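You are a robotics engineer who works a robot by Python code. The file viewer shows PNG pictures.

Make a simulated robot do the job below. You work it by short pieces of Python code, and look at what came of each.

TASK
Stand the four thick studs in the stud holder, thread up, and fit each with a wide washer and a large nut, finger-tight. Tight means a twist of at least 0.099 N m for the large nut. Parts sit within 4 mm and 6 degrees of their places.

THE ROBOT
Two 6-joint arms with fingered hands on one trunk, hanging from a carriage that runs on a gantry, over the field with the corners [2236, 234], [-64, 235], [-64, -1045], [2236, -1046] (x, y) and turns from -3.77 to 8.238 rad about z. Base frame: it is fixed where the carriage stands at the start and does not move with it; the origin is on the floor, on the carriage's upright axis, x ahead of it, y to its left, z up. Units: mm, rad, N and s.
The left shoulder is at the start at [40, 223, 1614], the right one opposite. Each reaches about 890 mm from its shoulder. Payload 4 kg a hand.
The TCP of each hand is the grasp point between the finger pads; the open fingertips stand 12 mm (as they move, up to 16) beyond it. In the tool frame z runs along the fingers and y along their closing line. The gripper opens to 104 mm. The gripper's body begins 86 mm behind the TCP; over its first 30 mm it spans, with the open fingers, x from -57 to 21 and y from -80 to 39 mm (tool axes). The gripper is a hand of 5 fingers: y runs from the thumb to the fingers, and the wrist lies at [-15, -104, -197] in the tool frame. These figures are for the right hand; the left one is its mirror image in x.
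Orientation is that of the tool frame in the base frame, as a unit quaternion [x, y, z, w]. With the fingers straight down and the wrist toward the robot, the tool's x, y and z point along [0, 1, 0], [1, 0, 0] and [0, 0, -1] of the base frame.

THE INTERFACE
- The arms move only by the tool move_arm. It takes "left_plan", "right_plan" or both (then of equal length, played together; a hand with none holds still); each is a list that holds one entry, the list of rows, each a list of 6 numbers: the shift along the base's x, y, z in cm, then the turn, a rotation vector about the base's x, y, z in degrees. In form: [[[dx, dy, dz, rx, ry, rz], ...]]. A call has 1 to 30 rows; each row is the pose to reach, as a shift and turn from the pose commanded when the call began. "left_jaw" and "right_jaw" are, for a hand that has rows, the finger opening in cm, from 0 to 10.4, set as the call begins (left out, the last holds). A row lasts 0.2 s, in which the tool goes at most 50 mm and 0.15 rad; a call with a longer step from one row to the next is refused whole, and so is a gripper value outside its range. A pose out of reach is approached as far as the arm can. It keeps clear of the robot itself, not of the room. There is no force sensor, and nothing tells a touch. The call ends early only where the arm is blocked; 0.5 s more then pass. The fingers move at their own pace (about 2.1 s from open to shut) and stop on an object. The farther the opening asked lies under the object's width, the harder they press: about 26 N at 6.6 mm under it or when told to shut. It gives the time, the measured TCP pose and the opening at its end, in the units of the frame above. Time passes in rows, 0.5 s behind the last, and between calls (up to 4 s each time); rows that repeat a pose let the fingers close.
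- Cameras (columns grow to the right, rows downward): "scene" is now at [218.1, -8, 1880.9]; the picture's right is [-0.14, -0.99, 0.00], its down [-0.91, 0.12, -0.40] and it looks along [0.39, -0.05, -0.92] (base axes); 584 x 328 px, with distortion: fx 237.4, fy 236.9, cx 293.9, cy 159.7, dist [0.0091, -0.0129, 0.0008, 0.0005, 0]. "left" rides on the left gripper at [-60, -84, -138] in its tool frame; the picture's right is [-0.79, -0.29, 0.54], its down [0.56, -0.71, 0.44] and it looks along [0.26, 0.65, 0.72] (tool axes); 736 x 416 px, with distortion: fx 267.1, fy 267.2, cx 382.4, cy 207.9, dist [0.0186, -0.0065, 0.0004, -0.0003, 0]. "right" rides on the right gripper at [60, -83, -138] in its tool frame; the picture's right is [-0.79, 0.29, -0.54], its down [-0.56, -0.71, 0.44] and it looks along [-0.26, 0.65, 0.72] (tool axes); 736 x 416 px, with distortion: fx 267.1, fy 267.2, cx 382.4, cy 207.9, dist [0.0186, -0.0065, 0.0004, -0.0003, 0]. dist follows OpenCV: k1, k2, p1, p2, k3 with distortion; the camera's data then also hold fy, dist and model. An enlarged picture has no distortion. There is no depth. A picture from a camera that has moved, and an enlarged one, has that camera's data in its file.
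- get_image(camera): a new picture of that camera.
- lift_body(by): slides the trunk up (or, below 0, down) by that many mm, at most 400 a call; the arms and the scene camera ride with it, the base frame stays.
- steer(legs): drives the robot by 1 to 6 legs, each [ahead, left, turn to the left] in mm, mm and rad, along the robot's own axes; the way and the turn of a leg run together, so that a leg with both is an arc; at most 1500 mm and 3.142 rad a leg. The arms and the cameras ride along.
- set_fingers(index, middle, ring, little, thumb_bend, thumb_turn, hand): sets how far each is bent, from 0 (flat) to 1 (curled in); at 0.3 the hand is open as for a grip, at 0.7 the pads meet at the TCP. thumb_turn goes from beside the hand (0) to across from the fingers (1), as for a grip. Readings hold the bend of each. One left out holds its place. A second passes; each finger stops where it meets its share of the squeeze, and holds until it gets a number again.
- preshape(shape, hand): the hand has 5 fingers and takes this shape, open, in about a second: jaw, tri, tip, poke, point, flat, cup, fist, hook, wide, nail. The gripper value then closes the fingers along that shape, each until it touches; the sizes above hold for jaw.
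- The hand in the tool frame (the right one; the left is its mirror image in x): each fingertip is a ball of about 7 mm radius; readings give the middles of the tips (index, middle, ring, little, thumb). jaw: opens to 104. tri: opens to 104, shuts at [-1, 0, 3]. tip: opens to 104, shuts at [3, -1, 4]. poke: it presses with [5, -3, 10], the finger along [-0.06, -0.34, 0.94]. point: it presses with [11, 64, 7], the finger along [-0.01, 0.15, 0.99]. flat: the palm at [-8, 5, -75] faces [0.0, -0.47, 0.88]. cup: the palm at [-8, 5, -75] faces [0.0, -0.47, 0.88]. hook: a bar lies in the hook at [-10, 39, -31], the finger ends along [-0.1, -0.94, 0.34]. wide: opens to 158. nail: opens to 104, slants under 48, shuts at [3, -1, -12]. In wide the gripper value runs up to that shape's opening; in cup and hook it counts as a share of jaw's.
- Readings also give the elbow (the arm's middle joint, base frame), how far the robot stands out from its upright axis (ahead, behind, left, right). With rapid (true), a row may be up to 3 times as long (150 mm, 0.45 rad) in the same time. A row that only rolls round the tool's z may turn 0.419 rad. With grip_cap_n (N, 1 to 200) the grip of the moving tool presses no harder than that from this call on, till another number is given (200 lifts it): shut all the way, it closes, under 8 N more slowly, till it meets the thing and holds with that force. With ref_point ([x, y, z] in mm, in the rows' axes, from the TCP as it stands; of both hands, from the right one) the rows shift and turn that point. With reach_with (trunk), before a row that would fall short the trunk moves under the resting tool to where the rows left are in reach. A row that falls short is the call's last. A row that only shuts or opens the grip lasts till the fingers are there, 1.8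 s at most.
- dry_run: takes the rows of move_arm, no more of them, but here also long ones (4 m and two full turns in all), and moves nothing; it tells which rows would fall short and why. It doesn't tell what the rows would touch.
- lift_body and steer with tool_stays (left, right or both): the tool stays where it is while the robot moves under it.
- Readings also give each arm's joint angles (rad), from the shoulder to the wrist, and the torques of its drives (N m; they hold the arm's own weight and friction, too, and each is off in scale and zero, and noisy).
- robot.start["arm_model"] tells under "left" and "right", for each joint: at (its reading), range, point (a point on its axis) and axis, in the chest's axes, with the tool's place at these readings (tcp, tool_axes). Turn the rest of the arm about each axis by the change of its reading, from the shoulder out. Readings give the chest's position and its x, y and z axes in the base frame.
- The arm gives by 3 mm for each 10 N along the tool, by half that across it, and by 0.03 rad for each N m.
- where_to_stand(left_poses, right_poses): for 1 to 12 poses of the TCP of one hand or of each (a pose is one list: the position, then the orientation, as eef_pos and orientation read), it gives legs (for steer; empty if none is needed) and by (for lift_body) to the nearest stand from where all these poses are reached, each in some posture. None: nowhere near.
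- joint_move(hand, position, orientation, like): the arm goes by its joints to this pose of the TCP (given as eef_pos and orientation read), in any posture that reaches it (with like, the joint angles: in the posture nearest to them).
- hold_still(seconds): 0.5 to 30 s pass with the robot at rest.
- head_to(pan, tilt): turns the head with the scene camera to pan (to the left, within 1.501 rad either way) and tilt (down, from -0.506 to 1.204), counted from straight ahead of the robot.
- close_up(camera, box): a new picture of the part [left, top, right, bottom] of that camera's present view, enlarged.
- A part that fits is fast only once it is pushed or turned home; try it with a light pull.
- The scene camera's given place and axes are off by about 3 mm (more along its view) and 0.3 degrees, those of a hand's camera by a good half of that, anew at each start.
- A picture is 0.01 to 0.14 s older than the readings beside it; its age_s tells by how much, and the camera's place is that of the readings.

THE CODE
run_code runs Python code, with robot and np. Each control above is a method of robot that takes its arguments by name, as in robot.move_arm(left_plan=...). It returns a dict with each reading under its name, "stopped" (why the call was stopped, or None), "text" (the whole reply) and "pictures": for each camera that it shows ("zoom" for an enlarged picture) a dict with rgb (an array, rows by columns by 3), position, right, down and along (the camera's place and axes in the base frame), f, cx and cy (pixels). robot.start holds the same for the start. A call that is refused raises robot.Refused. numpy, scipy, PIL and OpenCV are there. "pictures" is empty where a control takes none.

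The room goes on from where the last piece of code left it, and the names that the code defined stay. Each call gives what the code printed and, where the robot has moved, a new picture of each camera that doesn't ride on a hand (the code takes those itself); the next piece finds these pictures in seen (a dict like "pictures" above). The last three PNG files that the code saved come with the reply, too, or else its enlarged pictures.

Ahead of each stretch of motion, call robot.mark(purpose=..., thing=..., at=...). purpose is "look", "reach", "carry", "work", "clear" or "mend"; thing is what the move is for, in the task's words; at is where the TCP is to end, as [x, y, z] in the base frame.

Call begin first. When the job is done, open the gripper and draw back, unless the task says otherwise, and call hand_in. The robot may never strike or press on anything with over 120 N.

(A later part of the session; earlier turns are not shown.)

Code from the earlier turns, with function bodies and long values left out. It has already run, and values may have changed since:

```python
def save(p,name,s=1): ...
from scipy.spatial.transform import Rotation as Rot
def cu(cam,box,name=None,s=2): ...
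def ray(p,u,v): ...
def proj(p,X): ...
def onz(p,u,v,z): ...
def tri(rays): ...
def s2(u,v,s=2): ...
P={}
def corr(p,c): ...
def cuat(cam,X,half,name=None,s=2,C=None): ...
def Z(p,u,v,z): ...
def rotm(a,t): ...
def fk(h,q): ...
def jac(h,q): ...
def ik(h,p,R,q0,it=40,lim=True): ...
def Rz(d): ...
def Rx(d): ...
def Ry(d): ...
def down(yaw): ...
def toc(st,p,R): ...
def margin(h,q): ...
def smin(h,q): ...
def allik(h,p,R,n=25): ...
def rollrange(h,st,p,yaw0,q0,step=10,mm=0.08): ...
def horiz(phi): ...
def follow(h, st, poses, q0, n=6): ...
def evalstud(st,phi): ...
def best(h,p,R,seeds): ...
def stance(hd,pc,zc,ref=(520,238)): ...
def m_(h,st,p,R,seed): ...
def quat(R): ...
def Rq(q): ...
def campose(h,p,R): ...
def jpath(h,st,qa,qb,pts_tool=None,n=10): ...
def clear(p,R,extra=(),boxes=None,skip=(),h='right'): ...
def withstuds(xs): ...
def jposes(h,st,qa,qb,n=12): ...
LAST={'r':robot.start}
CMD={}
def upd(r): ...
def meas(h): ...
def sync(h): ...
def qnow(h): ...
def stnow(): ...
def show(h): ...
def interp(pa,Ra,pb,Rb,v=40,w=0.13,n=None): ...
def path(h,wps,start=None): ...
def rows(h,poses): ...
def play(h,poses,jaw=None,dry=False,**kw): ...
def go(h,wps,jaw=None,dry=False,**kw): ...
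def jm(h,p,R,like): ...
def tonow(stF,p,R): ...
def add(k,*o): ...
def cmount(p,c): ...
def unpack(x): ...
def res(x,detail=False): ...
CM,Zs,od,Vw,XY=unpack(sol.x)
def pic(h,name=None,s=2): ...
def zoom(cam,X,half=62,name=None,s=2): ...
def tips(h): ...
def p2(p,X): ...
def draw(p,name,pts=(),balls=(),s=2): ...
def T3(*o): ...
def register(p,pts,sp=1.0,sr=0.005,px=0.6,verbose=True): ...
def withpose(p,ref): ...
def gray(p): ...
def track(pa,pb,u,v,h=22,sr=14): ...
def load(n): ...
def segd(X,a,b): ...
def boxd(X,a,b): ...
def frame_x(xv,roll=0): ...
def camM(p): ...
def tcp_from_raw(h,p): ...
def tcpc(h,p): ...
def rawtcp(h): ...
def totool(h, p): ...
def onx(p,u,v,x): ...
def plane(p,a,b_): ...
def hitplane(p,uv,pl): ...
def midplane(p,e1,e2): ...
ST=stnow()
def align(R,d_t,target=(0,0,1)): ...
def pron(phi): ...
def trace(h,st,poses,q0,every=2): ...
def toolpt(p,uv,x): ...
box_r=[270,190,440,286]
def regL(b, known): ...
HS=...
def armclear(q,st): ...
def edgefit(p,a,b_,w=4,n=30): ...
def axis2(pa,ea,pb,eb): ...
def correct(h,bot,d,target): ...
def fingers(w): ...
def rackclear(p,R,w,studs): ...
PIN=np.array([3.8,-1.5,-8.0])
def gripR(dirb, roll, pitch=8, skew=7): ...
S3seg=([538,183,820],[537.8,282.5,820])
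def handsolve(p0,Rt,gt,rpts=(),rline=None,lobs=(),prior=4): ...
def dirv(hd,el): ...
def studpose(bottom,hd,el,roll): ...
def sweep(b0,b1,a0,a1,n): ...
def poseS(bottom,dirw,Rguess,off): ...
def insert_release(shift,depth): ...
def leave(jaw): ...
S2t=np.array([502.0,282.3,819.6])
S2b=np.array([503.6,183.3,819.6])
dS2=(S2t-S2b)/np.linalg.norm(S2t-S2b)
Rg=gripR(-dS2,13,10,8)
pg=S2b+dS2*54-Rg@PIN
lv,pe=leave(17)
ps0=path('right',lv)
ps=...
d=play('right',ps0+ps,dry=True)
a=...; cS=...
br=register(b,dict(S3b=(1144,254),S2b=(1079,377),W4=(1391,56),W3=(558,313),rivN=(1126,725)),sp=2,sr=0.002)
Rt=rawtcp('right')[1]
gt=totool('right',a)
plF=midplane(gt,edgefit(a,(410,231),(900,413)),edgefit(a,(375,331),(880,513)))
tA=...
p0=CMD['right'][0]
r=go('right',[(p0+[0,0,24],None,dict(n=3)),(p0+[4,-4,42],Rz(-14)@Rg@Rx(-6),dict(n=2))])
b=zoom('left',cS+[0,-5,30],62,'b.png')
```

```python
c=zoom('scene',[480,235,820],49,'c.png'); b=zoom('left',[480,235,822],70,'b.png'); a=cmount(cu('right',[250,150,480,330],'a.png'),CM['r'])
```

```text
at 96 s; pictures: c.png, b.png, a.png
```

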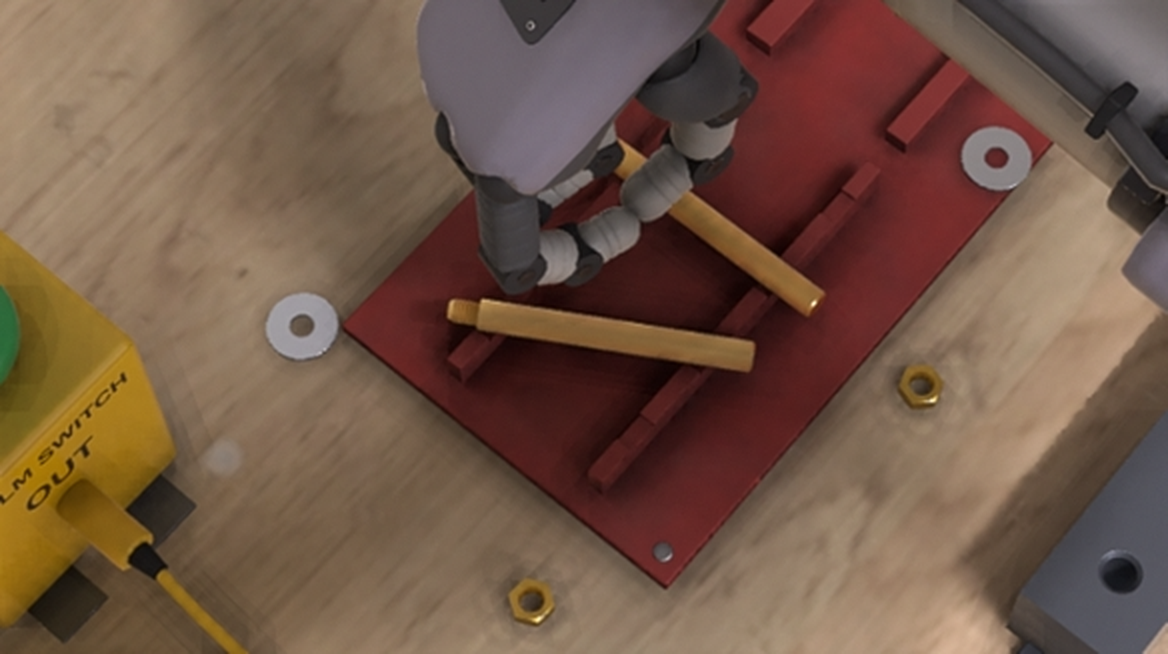

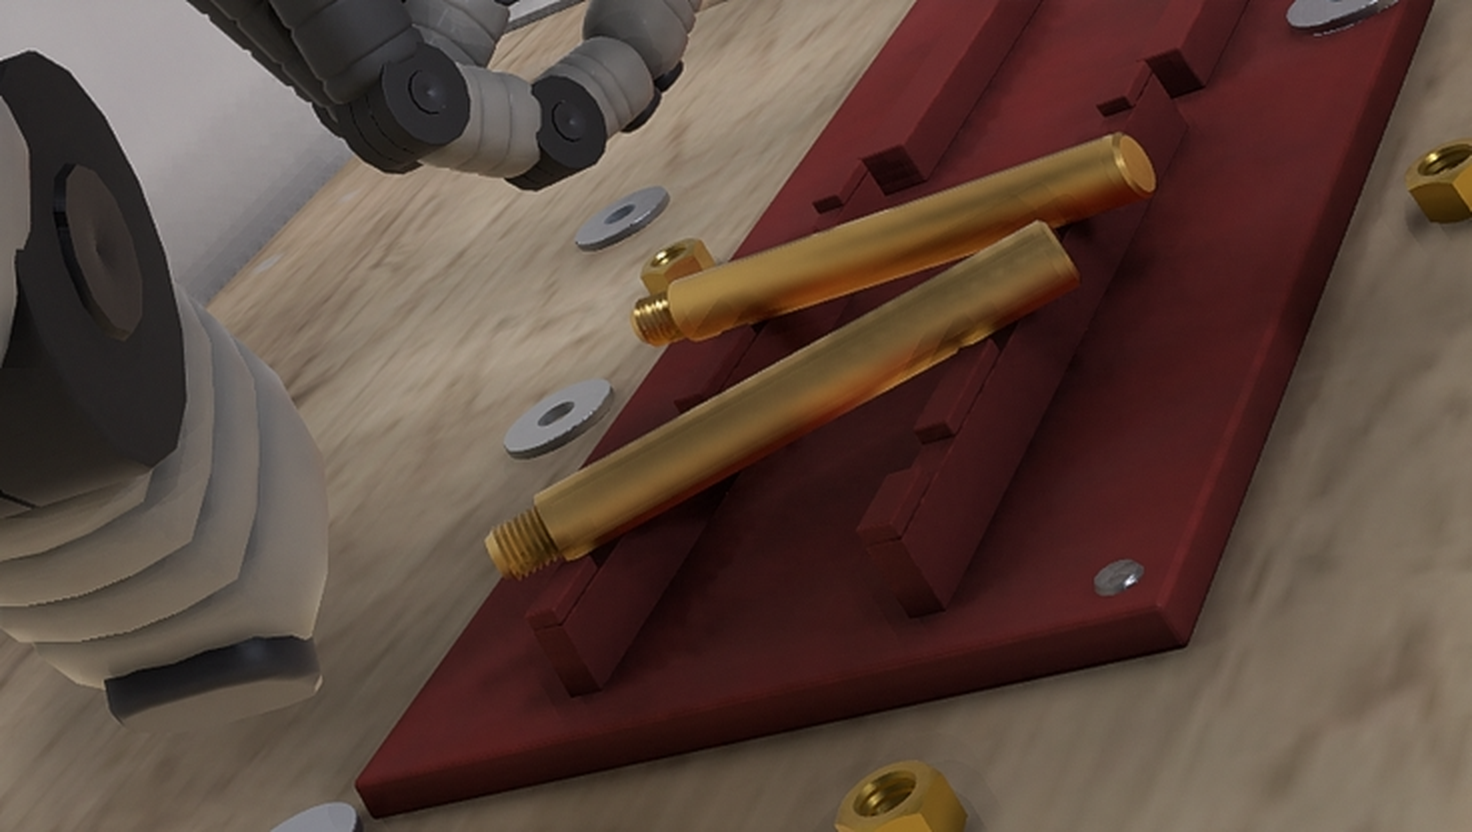

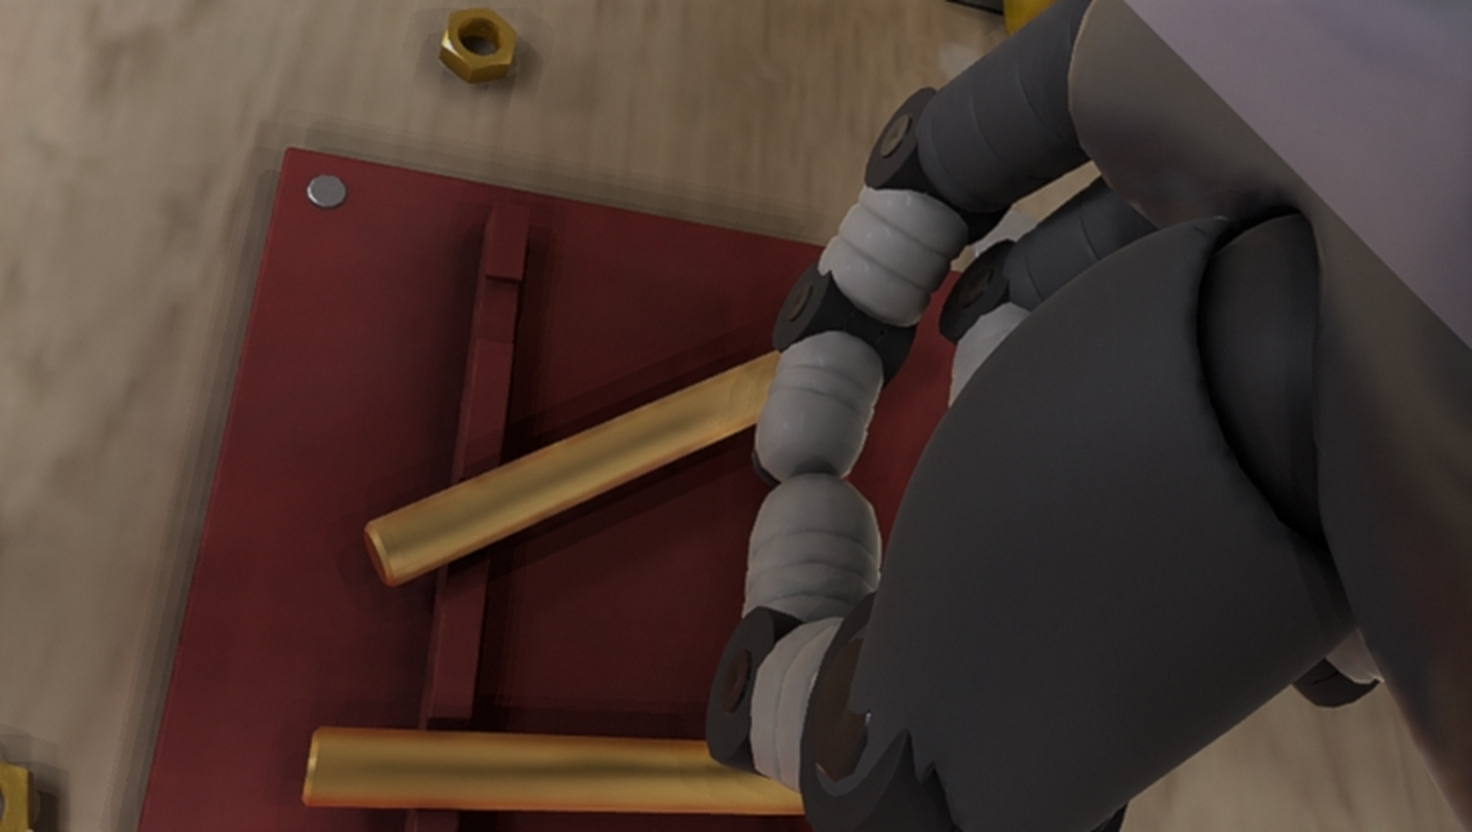

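```python
import inspect
save(c,'c.png',2); save(b,'b.png',2); save(a,'a.png',2)
```

```text
at 96 s; pictures: c.png, b.png, a.png
```

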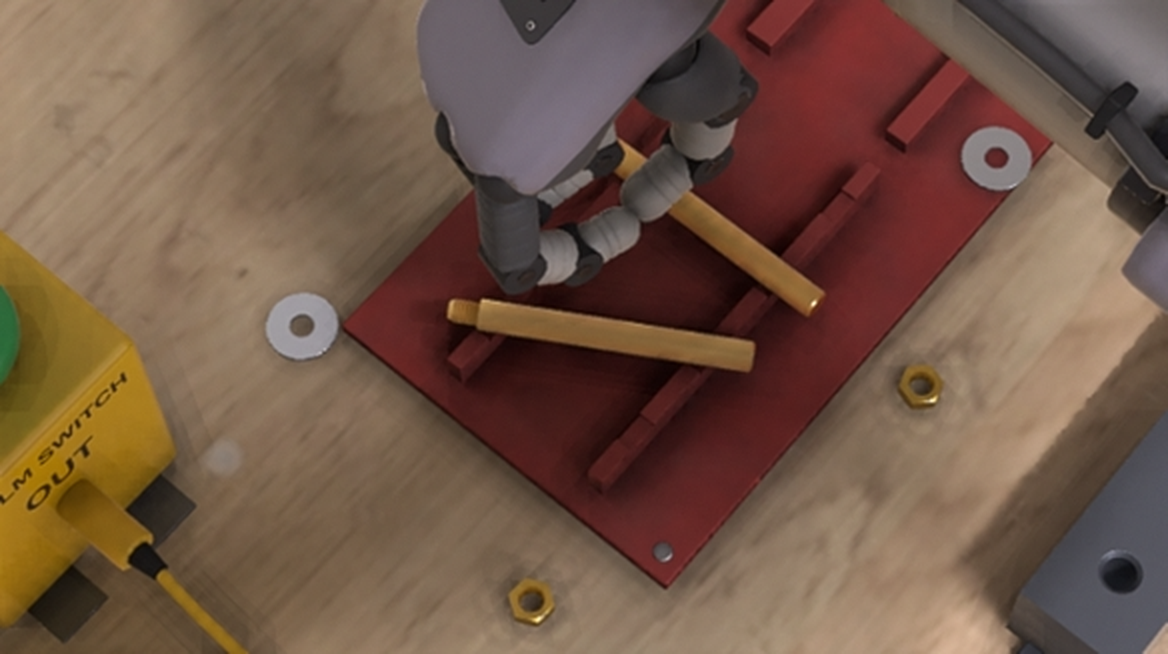

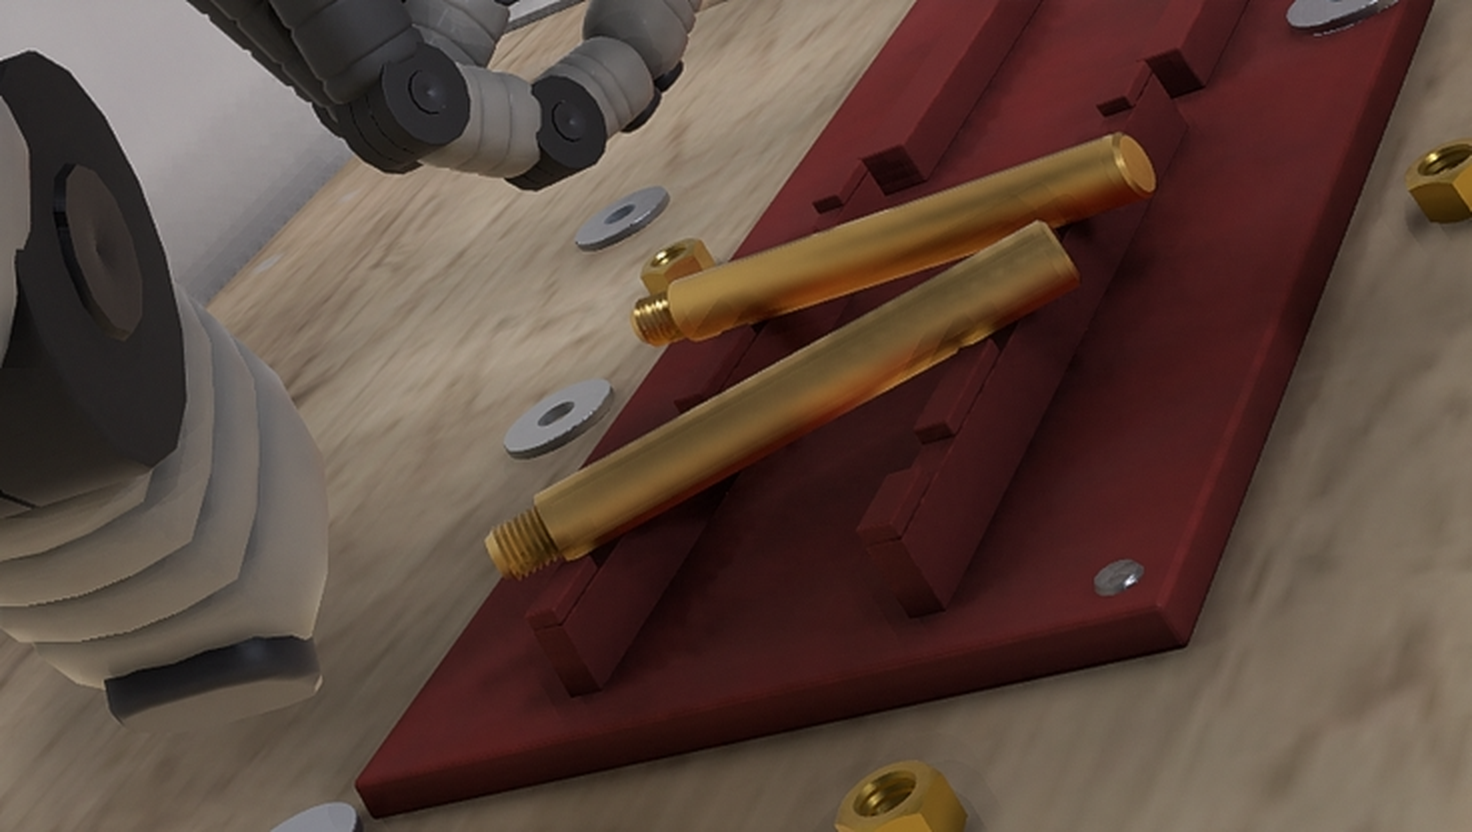

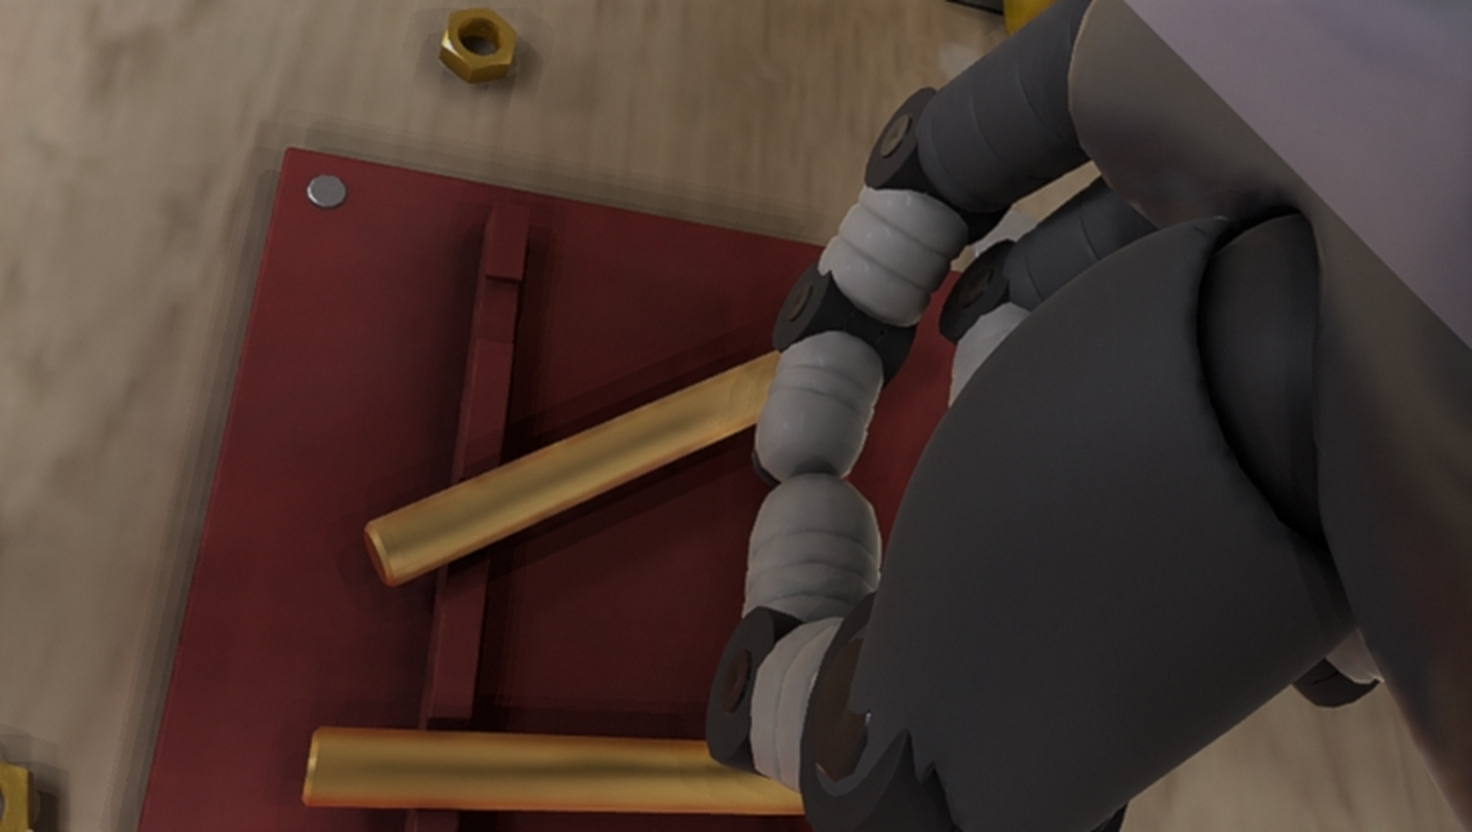

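```python
cr=register(c,{'W1':(302,326),'rivN':(663,551),'N1':(531,600),'N2':(920,385),'W4':(996,158),'H1':(1120,571)},sp=3,sr=0.006)
br=register(b,{'S3b':(1135,165),'rivN':(1119,577),'W2':(558,414),'W3':(621,214)},sp=2,sr=0.008)
ar=register(a,{'rivN':(326,191),'N1':(478,42),'S3b':(311,767)},sp=2,sr=0.008)
print('tip',T3((cr,449,310),(br,493,552)))
print('bot',T3((cr,753,357),(br,1058,252),(ar,377,554)))
print('bot ba',T3((br,1058,252),(ar,377,554)))
print(Z(cr,449,310,820.5),Z(cr,753,357,820.5), Z(ar,377,554,820.5))
A_=midplane(ar,edgefit(ar,(378,519),(775,353)),edgefit(ar,(398,585),(750,427)))
B_=midplane(br,edgefit(br,(545,491),(1030,226)),edgefit(br,(575,557),(1070,288)))
d=np.cross(A_[1],B_[1]); d/=np.linalg.norm(d); d*=np.sign(d[1]); print(d, np.degrees(np.arctan2(d[1],d[0])))
for y in (190,230,270):
    print(np.linalg.solve(np.array([A_[1],B_[1],[0,1,0]]),[A_[0]@A_[1],B_[0]@B_[1],y]))
print(CMD['right'], meas('right'), rawtcp('right'))
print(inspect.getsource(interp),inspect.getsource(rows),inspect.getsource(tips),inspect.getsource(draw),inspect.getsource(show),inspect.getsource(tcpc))
```

```text
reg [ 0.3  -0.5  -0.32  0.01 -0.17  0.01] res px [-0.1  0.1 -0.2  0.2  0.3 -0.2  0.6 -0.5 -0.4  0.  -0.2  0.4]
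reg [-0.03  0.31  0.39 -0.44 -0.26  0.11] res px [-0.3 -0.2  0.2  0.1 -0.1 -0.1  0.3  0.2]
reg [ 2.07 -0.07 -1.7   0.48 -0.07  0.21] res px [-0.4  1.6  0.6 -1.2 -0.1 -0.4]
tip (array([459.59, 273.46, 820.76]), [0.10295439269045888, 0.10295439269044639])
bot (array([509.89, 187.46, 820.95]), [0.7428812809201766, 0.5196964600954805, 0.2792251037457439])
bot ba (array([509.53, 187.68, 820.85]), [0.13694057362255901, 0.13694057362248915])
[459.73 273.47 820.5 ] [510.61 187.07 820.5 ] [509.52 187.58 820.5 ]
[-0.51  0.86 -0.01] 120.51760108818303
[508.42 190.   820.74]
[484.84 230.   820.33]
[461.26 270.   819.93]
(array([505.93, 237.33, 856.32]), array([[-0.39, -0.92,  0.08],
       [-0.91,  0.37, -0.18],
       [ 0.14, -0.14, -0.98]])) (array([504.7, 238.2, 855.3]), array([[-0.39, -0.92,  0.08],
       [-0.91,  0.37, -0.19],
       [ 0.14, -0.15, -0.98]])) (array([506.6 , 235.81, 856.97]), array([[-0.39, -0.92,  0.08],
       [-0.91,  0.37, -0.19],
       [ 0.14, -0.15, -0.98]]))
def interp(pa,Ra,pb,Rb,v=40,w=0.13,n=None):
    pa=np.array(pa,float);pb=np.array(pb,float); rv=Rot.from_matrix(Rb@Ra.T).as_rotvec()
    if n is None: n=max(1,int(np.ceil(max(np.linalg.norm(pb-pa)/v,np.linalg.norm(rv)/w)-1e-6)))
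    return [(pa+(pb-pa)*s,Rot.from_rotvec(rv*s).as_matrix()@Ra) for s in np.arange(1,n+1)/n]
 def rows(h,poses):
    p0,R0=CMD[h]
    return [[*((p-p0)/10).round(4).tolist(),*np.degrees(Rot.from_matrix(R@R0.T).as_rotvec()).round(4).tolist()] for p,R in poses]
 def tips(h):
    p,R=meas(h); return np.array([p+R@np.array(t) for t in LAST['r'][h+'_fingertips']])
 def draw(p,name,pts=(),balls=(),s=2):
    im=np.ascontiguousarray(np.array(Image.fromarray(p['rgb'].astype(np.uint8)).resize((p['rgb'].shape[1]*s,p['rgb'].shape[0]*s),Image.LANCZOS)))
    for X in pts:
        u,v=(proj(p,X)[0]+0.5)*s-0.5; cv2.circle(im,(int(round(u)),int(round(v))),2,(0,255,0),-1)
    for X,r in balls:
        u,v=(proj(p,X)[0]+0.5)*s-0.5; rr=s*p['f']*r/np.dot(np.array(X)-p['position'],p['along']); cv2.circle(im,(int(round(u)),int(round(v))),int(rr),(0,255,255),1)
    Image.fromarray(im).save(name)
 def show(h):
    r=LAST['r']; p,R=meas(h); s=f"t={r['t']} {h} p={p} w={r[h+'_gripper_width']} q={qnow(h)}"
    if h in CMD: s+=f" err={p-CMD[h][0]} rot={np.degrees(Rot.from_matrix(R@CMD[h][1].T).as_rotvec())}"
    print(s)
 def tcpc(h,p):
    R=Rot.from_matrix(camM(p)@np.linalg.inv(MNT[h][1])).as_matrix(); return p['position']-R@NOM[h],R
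at 96 s; pictures: none, as the robot has not moved
```

```python
def truetool(h,praw_reg):
    gt=totool(h,praw_reg); Rt=camM(praw_reg)@np.linalg.inv(camM(gt)); Rt=Rot.from_matrix(Rt).as_matrix()
    return praw_reg['position']-Rt@gt['position'],Rt
pt,Rt=truetool('right',ar); print(pt-CMD['right'][0], np.degrees(Rot.from_matrix(Rt@CMD['right'][1].T).as_rotvec()))
S2b=np.array([509.75,187.7,820.8]); d2=np.array([-0.508,0.8615,-0.009]); d2/=np.linalg.norm(d2)
PIN=np.array([3.8,-1.5,-10.5])
Rg=gripR(-d2,0,5,14); G=S2b+49*d2; pg=G-Rg@PIN; print(pg,Rg)
print(rackclear(pg,Rg,20,{'S3':(P['S3b'],P['S3t'])}), clear(pg,Rg,boxes=withstuds([703,642.7]),skip=('rack','table')))
poses=path('right',[(pg+[0,0,18],Rg),(pg,None,dict(n=3))])
print(trace('right',ST,poses,qnow('right'),1))
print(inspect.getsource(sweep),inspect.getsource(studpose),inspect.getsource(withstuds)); print(HS); print(ST, stnow())
```

```text
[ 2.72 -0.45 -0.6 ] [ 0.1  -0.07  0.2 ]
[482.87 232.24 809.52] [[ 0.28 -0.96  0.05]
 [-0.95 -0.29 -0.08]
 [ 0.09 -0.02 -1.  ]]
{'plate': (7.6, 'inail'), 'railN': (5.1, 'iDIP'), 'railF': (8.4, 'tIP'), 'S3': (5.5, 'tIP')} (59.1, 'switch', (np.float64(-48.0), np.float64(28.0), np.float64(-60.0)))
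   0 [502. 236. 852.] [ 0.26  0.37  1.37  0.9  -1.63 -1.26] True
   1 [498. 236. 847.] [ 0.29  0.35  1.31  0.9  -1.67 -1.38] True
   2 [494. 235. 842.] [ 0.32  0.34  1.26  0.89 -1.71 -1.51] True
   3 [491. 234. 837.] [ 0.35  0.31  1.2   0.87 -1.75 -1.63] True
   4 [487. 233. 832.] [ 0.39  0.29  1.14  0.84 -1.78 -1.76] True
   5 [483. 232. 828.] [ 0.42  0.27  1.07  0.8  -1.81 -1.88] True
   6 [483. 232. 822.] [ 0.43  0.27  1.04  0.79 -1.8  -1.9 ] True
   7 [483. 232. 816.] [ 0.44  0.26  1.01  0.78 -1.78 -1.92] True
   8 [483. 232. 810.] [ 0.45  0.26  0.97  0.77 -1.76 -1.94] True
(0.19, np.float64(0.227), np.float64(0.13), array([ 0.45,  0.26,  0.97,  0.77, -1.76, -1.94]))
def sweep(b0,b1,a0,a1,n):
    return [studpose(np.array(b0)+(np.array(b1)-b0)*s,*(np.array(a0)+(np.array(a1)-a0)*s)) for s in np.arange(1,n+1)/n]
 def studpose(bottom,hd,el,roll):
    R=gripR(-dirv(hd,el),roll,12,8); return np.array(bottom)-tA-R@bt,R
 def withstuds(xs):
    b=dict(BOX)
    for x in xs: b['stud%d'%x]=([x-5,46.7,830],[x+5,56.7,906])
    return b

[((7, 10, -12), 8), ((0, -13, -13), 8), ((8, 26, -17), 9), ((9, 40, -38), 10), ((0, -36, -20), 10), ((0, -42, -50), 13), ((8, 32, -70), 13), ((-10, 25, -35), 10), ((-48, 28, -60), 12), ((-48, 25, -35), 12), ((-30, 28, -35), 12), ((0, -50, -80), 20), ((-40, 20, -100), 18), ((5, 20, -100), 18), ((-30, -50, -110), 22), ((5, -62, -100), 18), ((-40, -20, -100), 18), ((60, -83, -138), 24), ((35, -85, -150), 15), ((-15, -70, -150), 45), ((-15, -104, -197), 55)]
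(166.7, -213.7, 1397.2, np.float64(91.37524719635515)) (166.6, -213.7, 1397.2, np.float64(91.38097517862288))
at 96 s; pictures: none, as the robot has not moved
```

```python
robot.mark(purpose='mend',thing='thick stud that slipped on the rack',at=pg.round().tolist())
offc=np.array([2.0,0,-1.0])
r=go('right',[(pg-offc+[0,0,17],Rg),(pg-offc+[0,0,17],None,dict(n=1))],jaw=20)
print(r['right_fingertips'])
a=pic('right','a.png'); b=zoom('left',G+[0,0,8],110,'b.png'); c=zoom('scene',G,62,'c.png')
```

```text
t=98.2 right p=[480.9 233.1 826.5] w=19.7 q=[ 0.42  0.27  1.06  0.79 -1.81 -1.89] err=[ 0.03  0.86 -1.02] rot=[0.08 0.   0.24]
[[6.3, 17.4, -12.0], [-10.6, -3.7, -46.5], [-26.0, -6.2, -55.8], [-41.8, -9.5, -62.1], [0.4, -18.3, -12.9]]
at 98 s; pictures: scene, a.png, b.png, c.png
```

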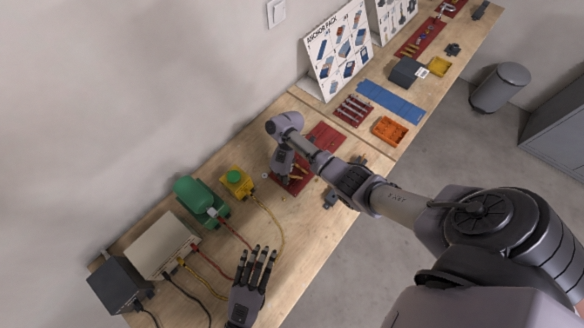

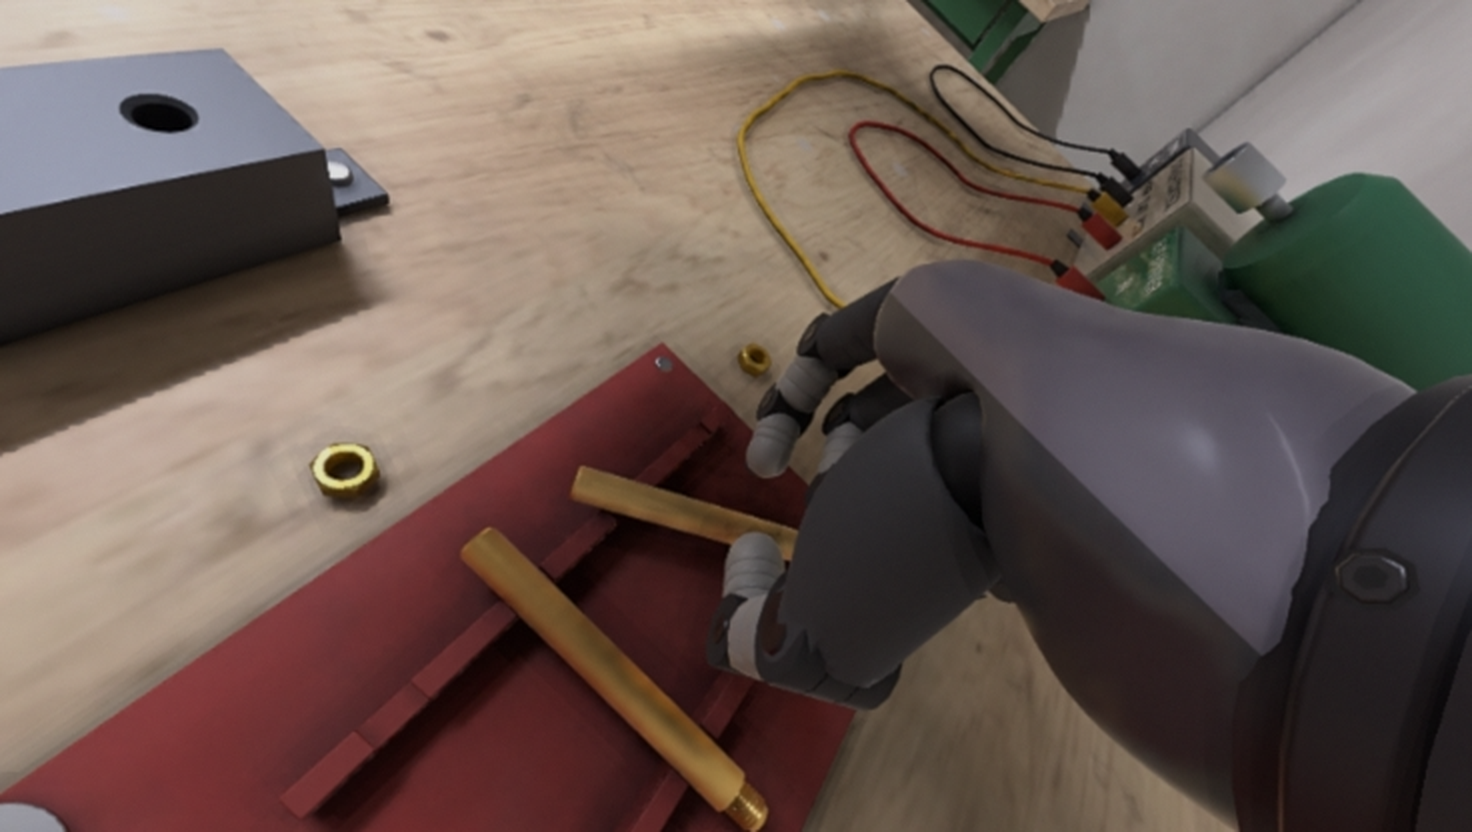

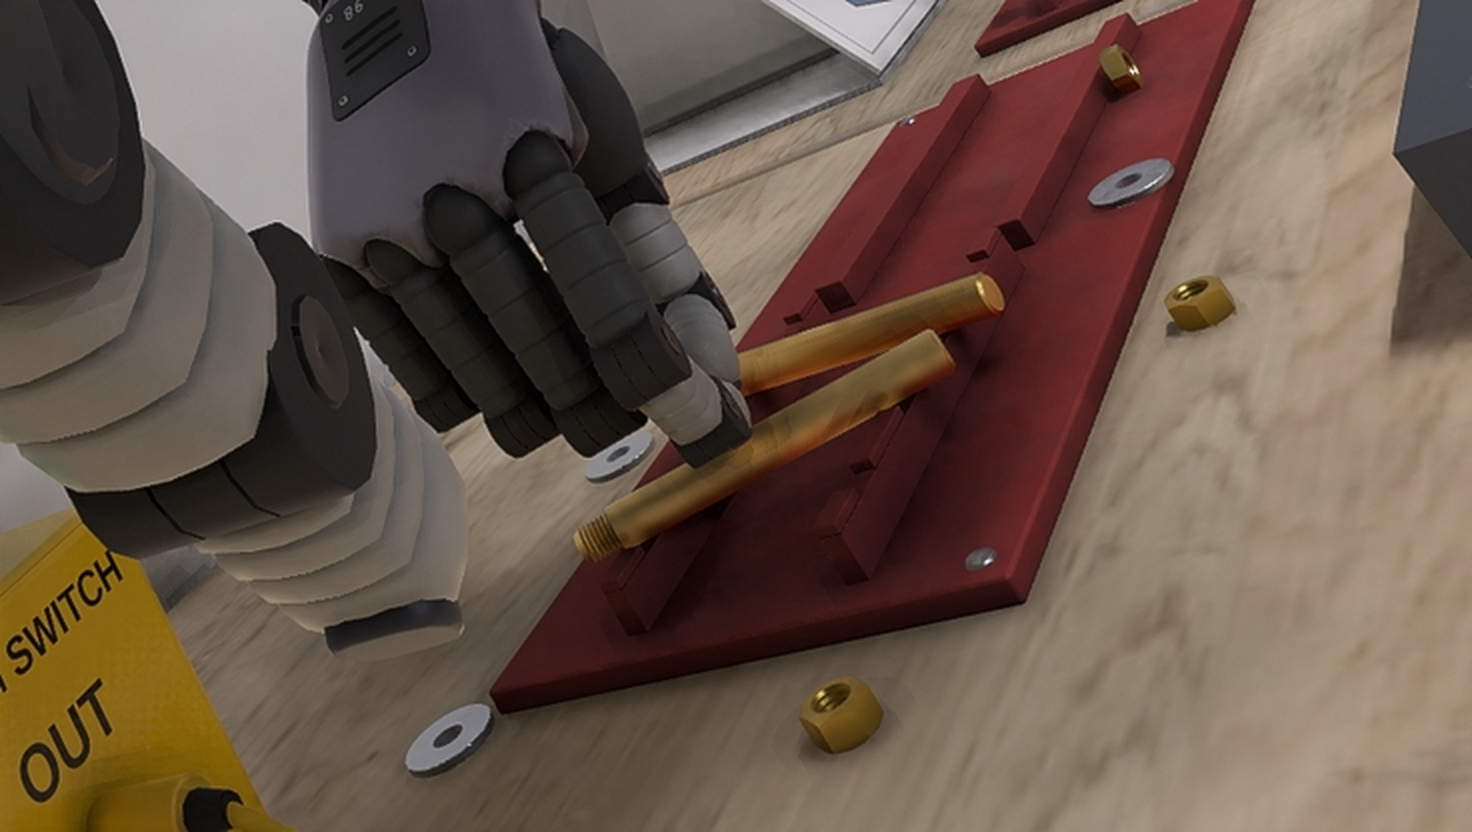

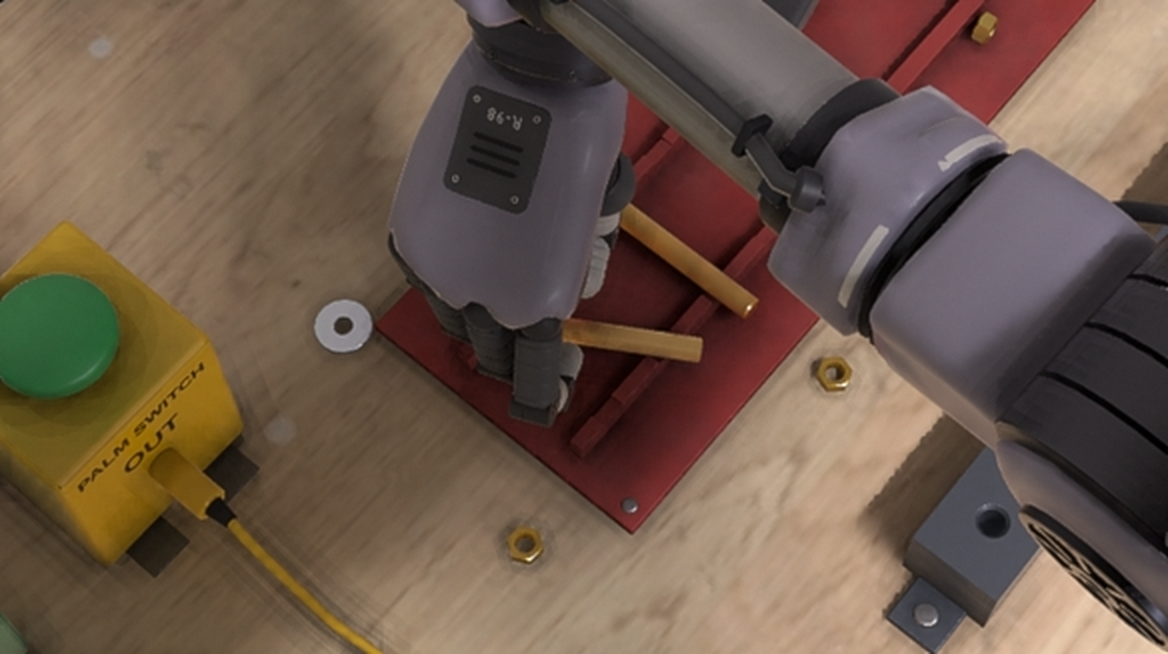

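```python
P['S2b']=S2b
ar=register(a,{'rivN':(663,364),'N1':(755,354),'N2':(344,464),'H1':(159,112),'cNL':(324,149),'S3t':(757,823),'S2b':(578,484),'S3b':(478,541)},sp=3,sr=0.008)
pt,Rt=truetool('right',ar); print(pt-CMD['right'][0], np.degrees(Rot.from_matrix(Rt@CMD['right'][1].T).as_rotvec()))
ft=np.array(LAST['r']['right_fingertips'])
draw(ar,'d.png',pts=[S2b+d2*s for s in range(0,101,10)]+[P[k] for k in('rivN','N1','N2','H1','S3t','S3b','pNR')],balls=[(pt+Rt@ft[0],7),(pt+Rt@ft[4],7)])
br=register(b,{'rivN':(980,559),'W1':(449,739),'W2':(618,457),'W4':(1130,182),'S3b':(990,294),'rivF':(908,121)},sp=2,sr=0.008)
draw(br,'e.png',pts=[S2b+d2*s for s in range(0,101,10)],balls=[(pt+Rt@ft[0],7),(pt+Rt@ft[4],7)])
print('stud in tool', Rt.T@(G-pt), Rt.T@d2)
```

```text
reg [ 1.53  1.82 -0.01  0.02 -0.27  0.07] res px [ 0.6  0.3  1.4  1.6 -0.7  1.3  0.3  0.1 -0.3 -1.   0.2 -1.2 -0.6 -0.9 -0.2  0.4]
[ 1.93  1.96 -1.93] [ 0.05 -0.41  0.4 ]
reg [ 0.47  0.45  0.2  -0.08 -0.04  0.1 ] res px [ 0.5  0.3 -0.4 -0.   0.6 -0.3 -0.5  0.1 -0.5 -0.4  0.3  0.3]
stud in tool [ 4.19 -0.56  5.67] [-0.97  0.23 -0.09]
at 98 s; pictures: d.png, e.png
```

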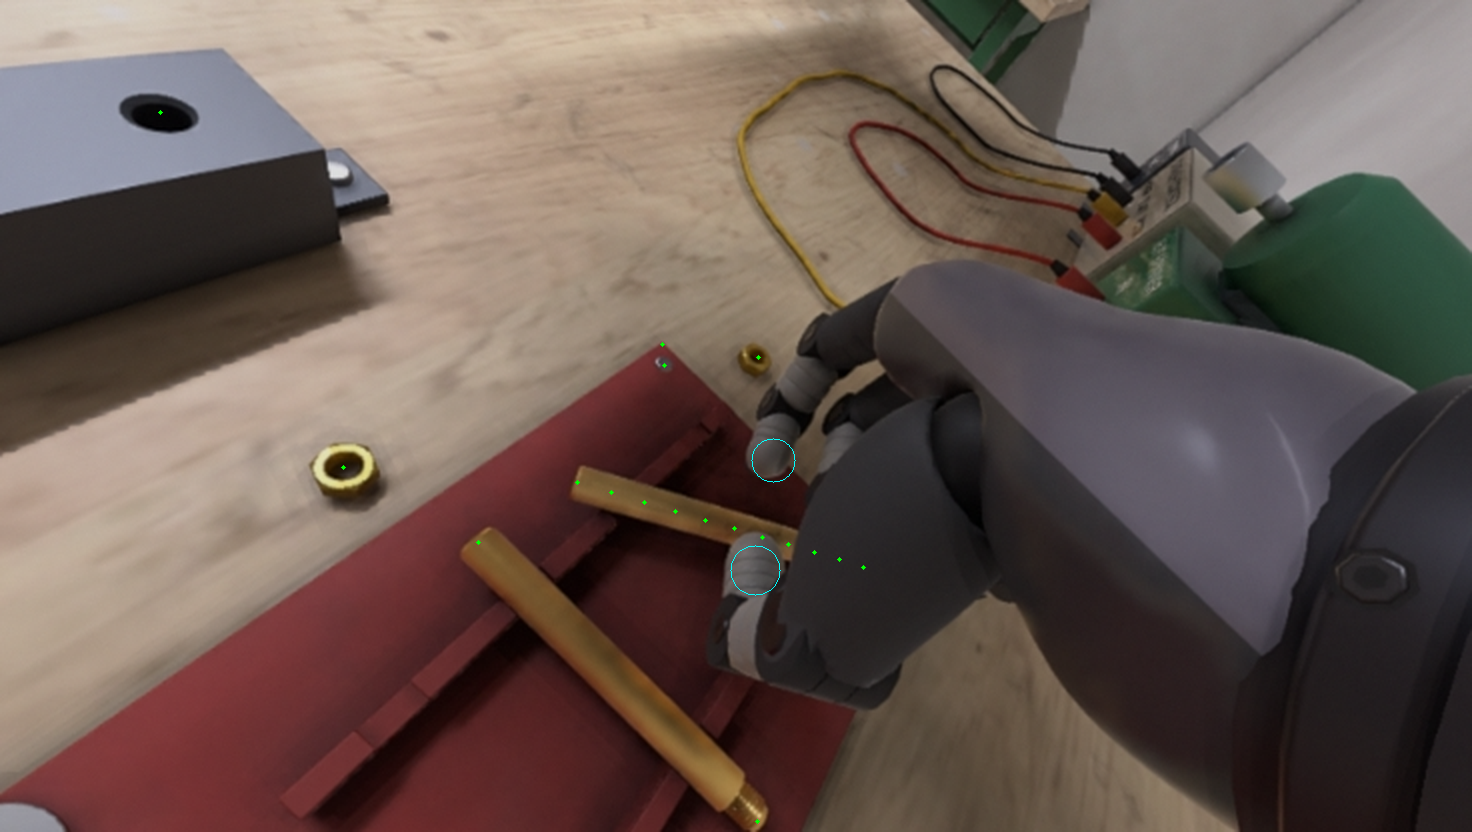

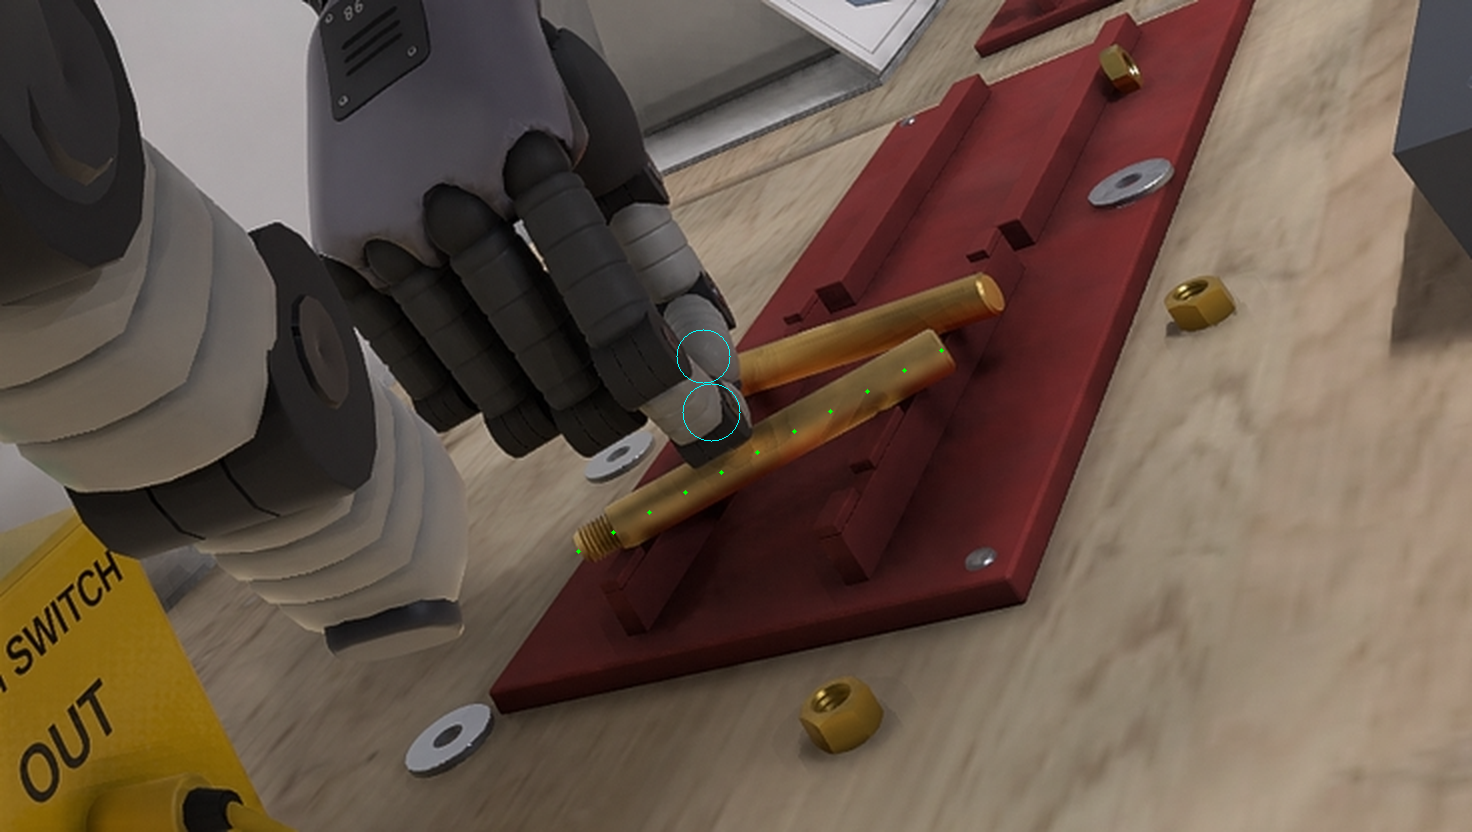

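```python
p0,R0=CMD['right']; sh=Rt@np.array([0.4,0.3,16.2]); print(sh)
r=go('right',[(p0+sh,None,dict(n=3))])
print(r['right_fingertips'])
box_r=[270,190,440,286]
a=cmount(cu('right',box_r,'a.png'),CM['r']); b=zoom('left',G+[0,0,3],62,'b.png')
```

```text
[  0.74  -1.79 -16.09]
t=99.2 right p=[480.5 230.5 810.7] w=19.7 q=[ 0.44  0.26  0.99  0.78 -1.77 -1.93] err=[-1.11  0.05 -0.73] rot=[-0.17  0.04  0.07]
[[6.3, 17.4, -12.0], [-10.6, -3.7, -46.5], [-26.0, -6.2, -55.8], [-41.8, -9.5, -62.1], [0.4, -18.3, -12.9]]
at 99 s; pictures: scene, a.png, b.png
```

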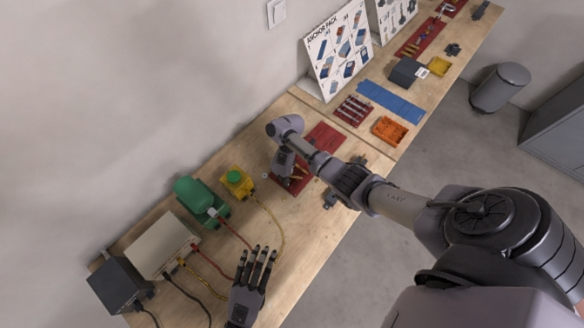

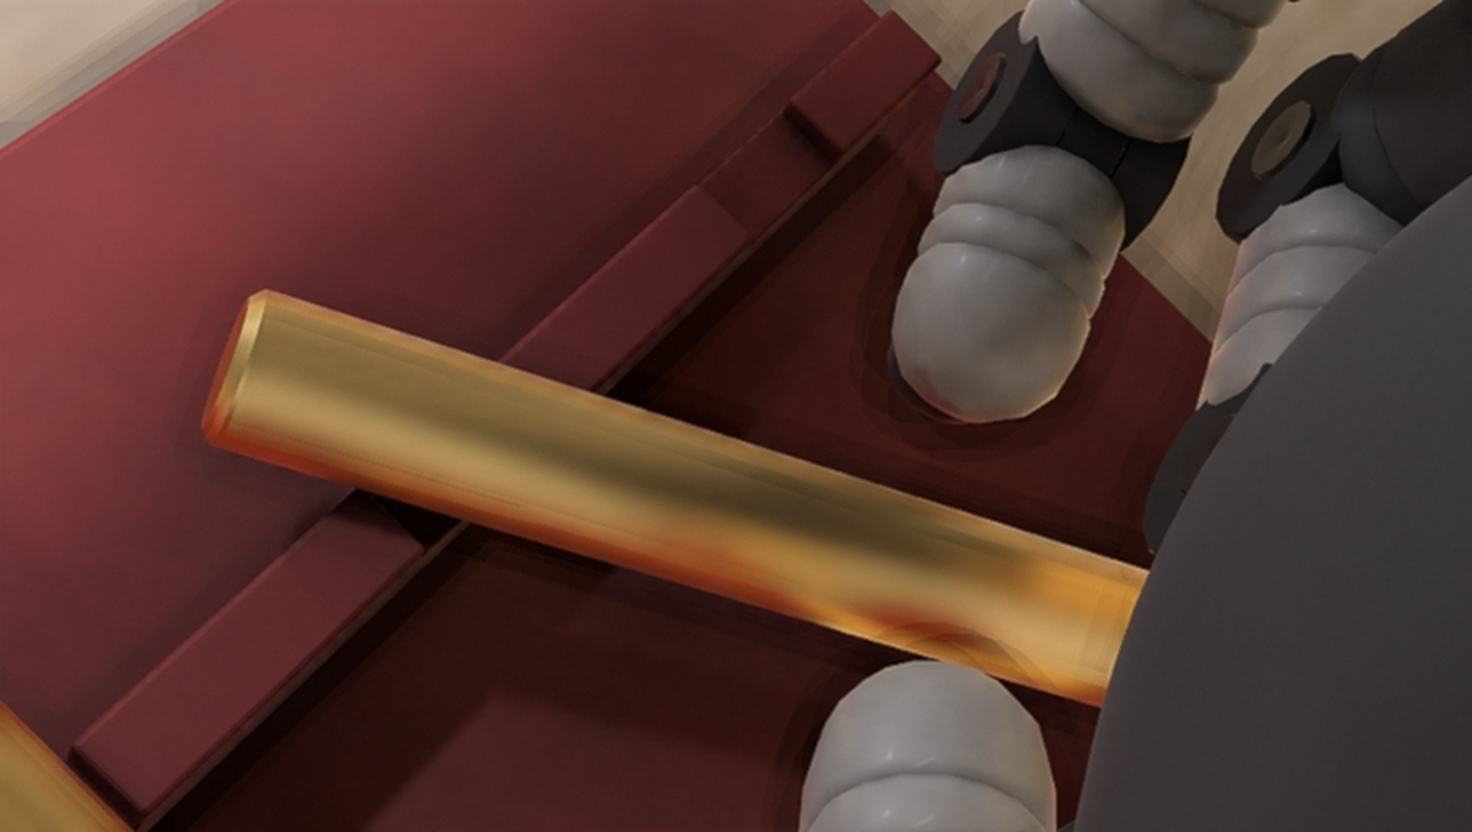

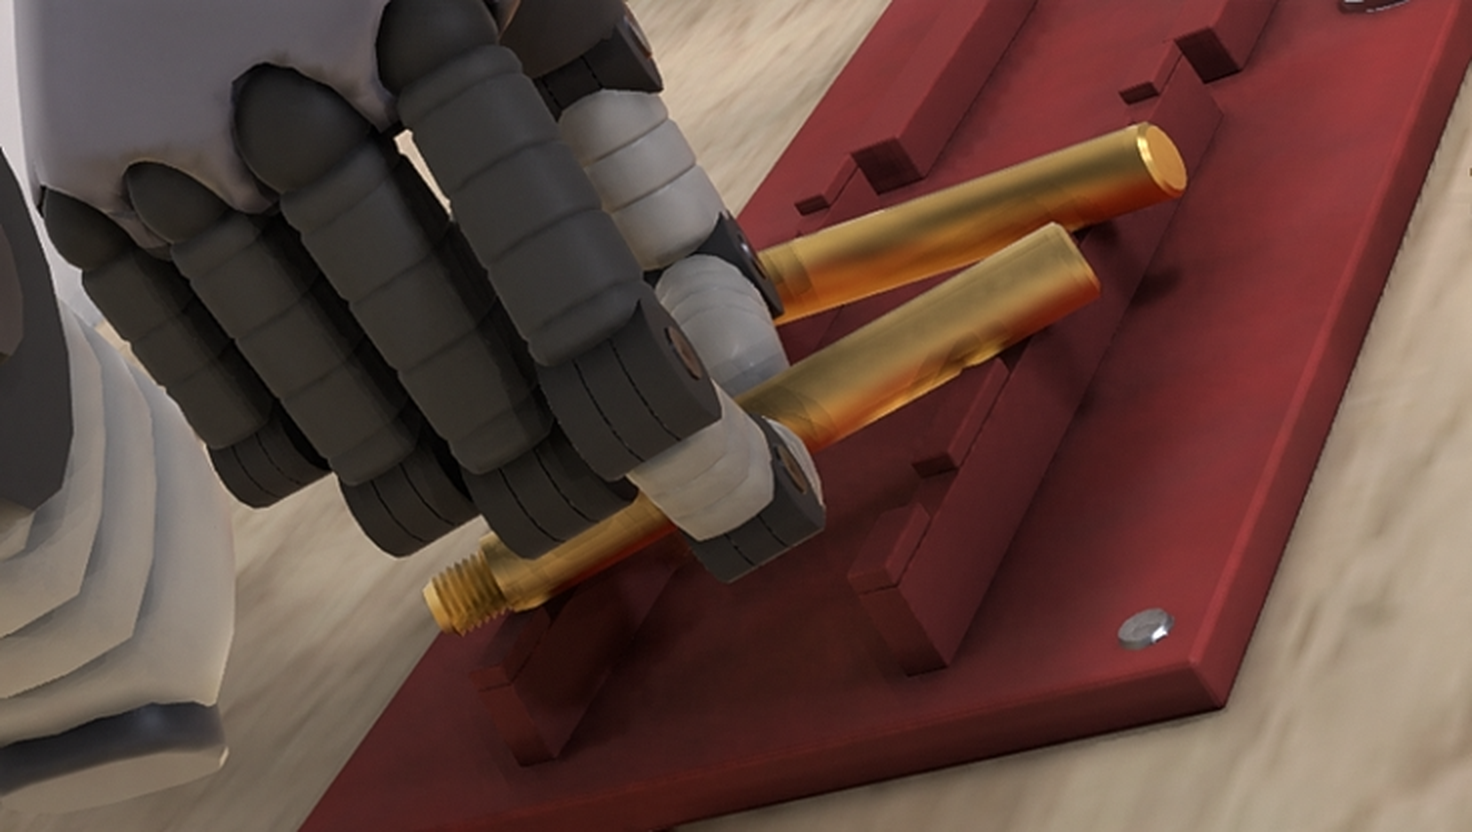

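```python
brz=register(b,{'rivN':(1146,628),'S3b':(1164,159),'S2b':(1078,256)},sp=1,sr=0.005)
pt2=pt+sh
draw(brz,'e.png',pts=[S2b+d2*s for s in range(0,101,10)],balls=[(pt2+Rt@ft[0],7),(pt2+Rt@ft[4],7),(pt2+Rt@(ft[0]+[1,15,-4.5]),8.7)])
gt=totool('right',a)
ga=dict(a); ga['position']=pt2+Rt@gt['position']
for k in('right','down','along'): ga[k]=Rt@gt[k]
draw(ga,'d.png',pts=[S2b+d2*s for s in range(0,101,10)],balls=[(pt2+Rt@ft[0],7),(pt2+Rt@ft[4],7)])
```

```text
reg [-0.19 -0.16 -0.34 -0.21 -0.22  0.29] res px [ 0.3  0.  -0.3 -0.5 -0.   0.5]
at 99 s; pictures: e.png, d.png
```

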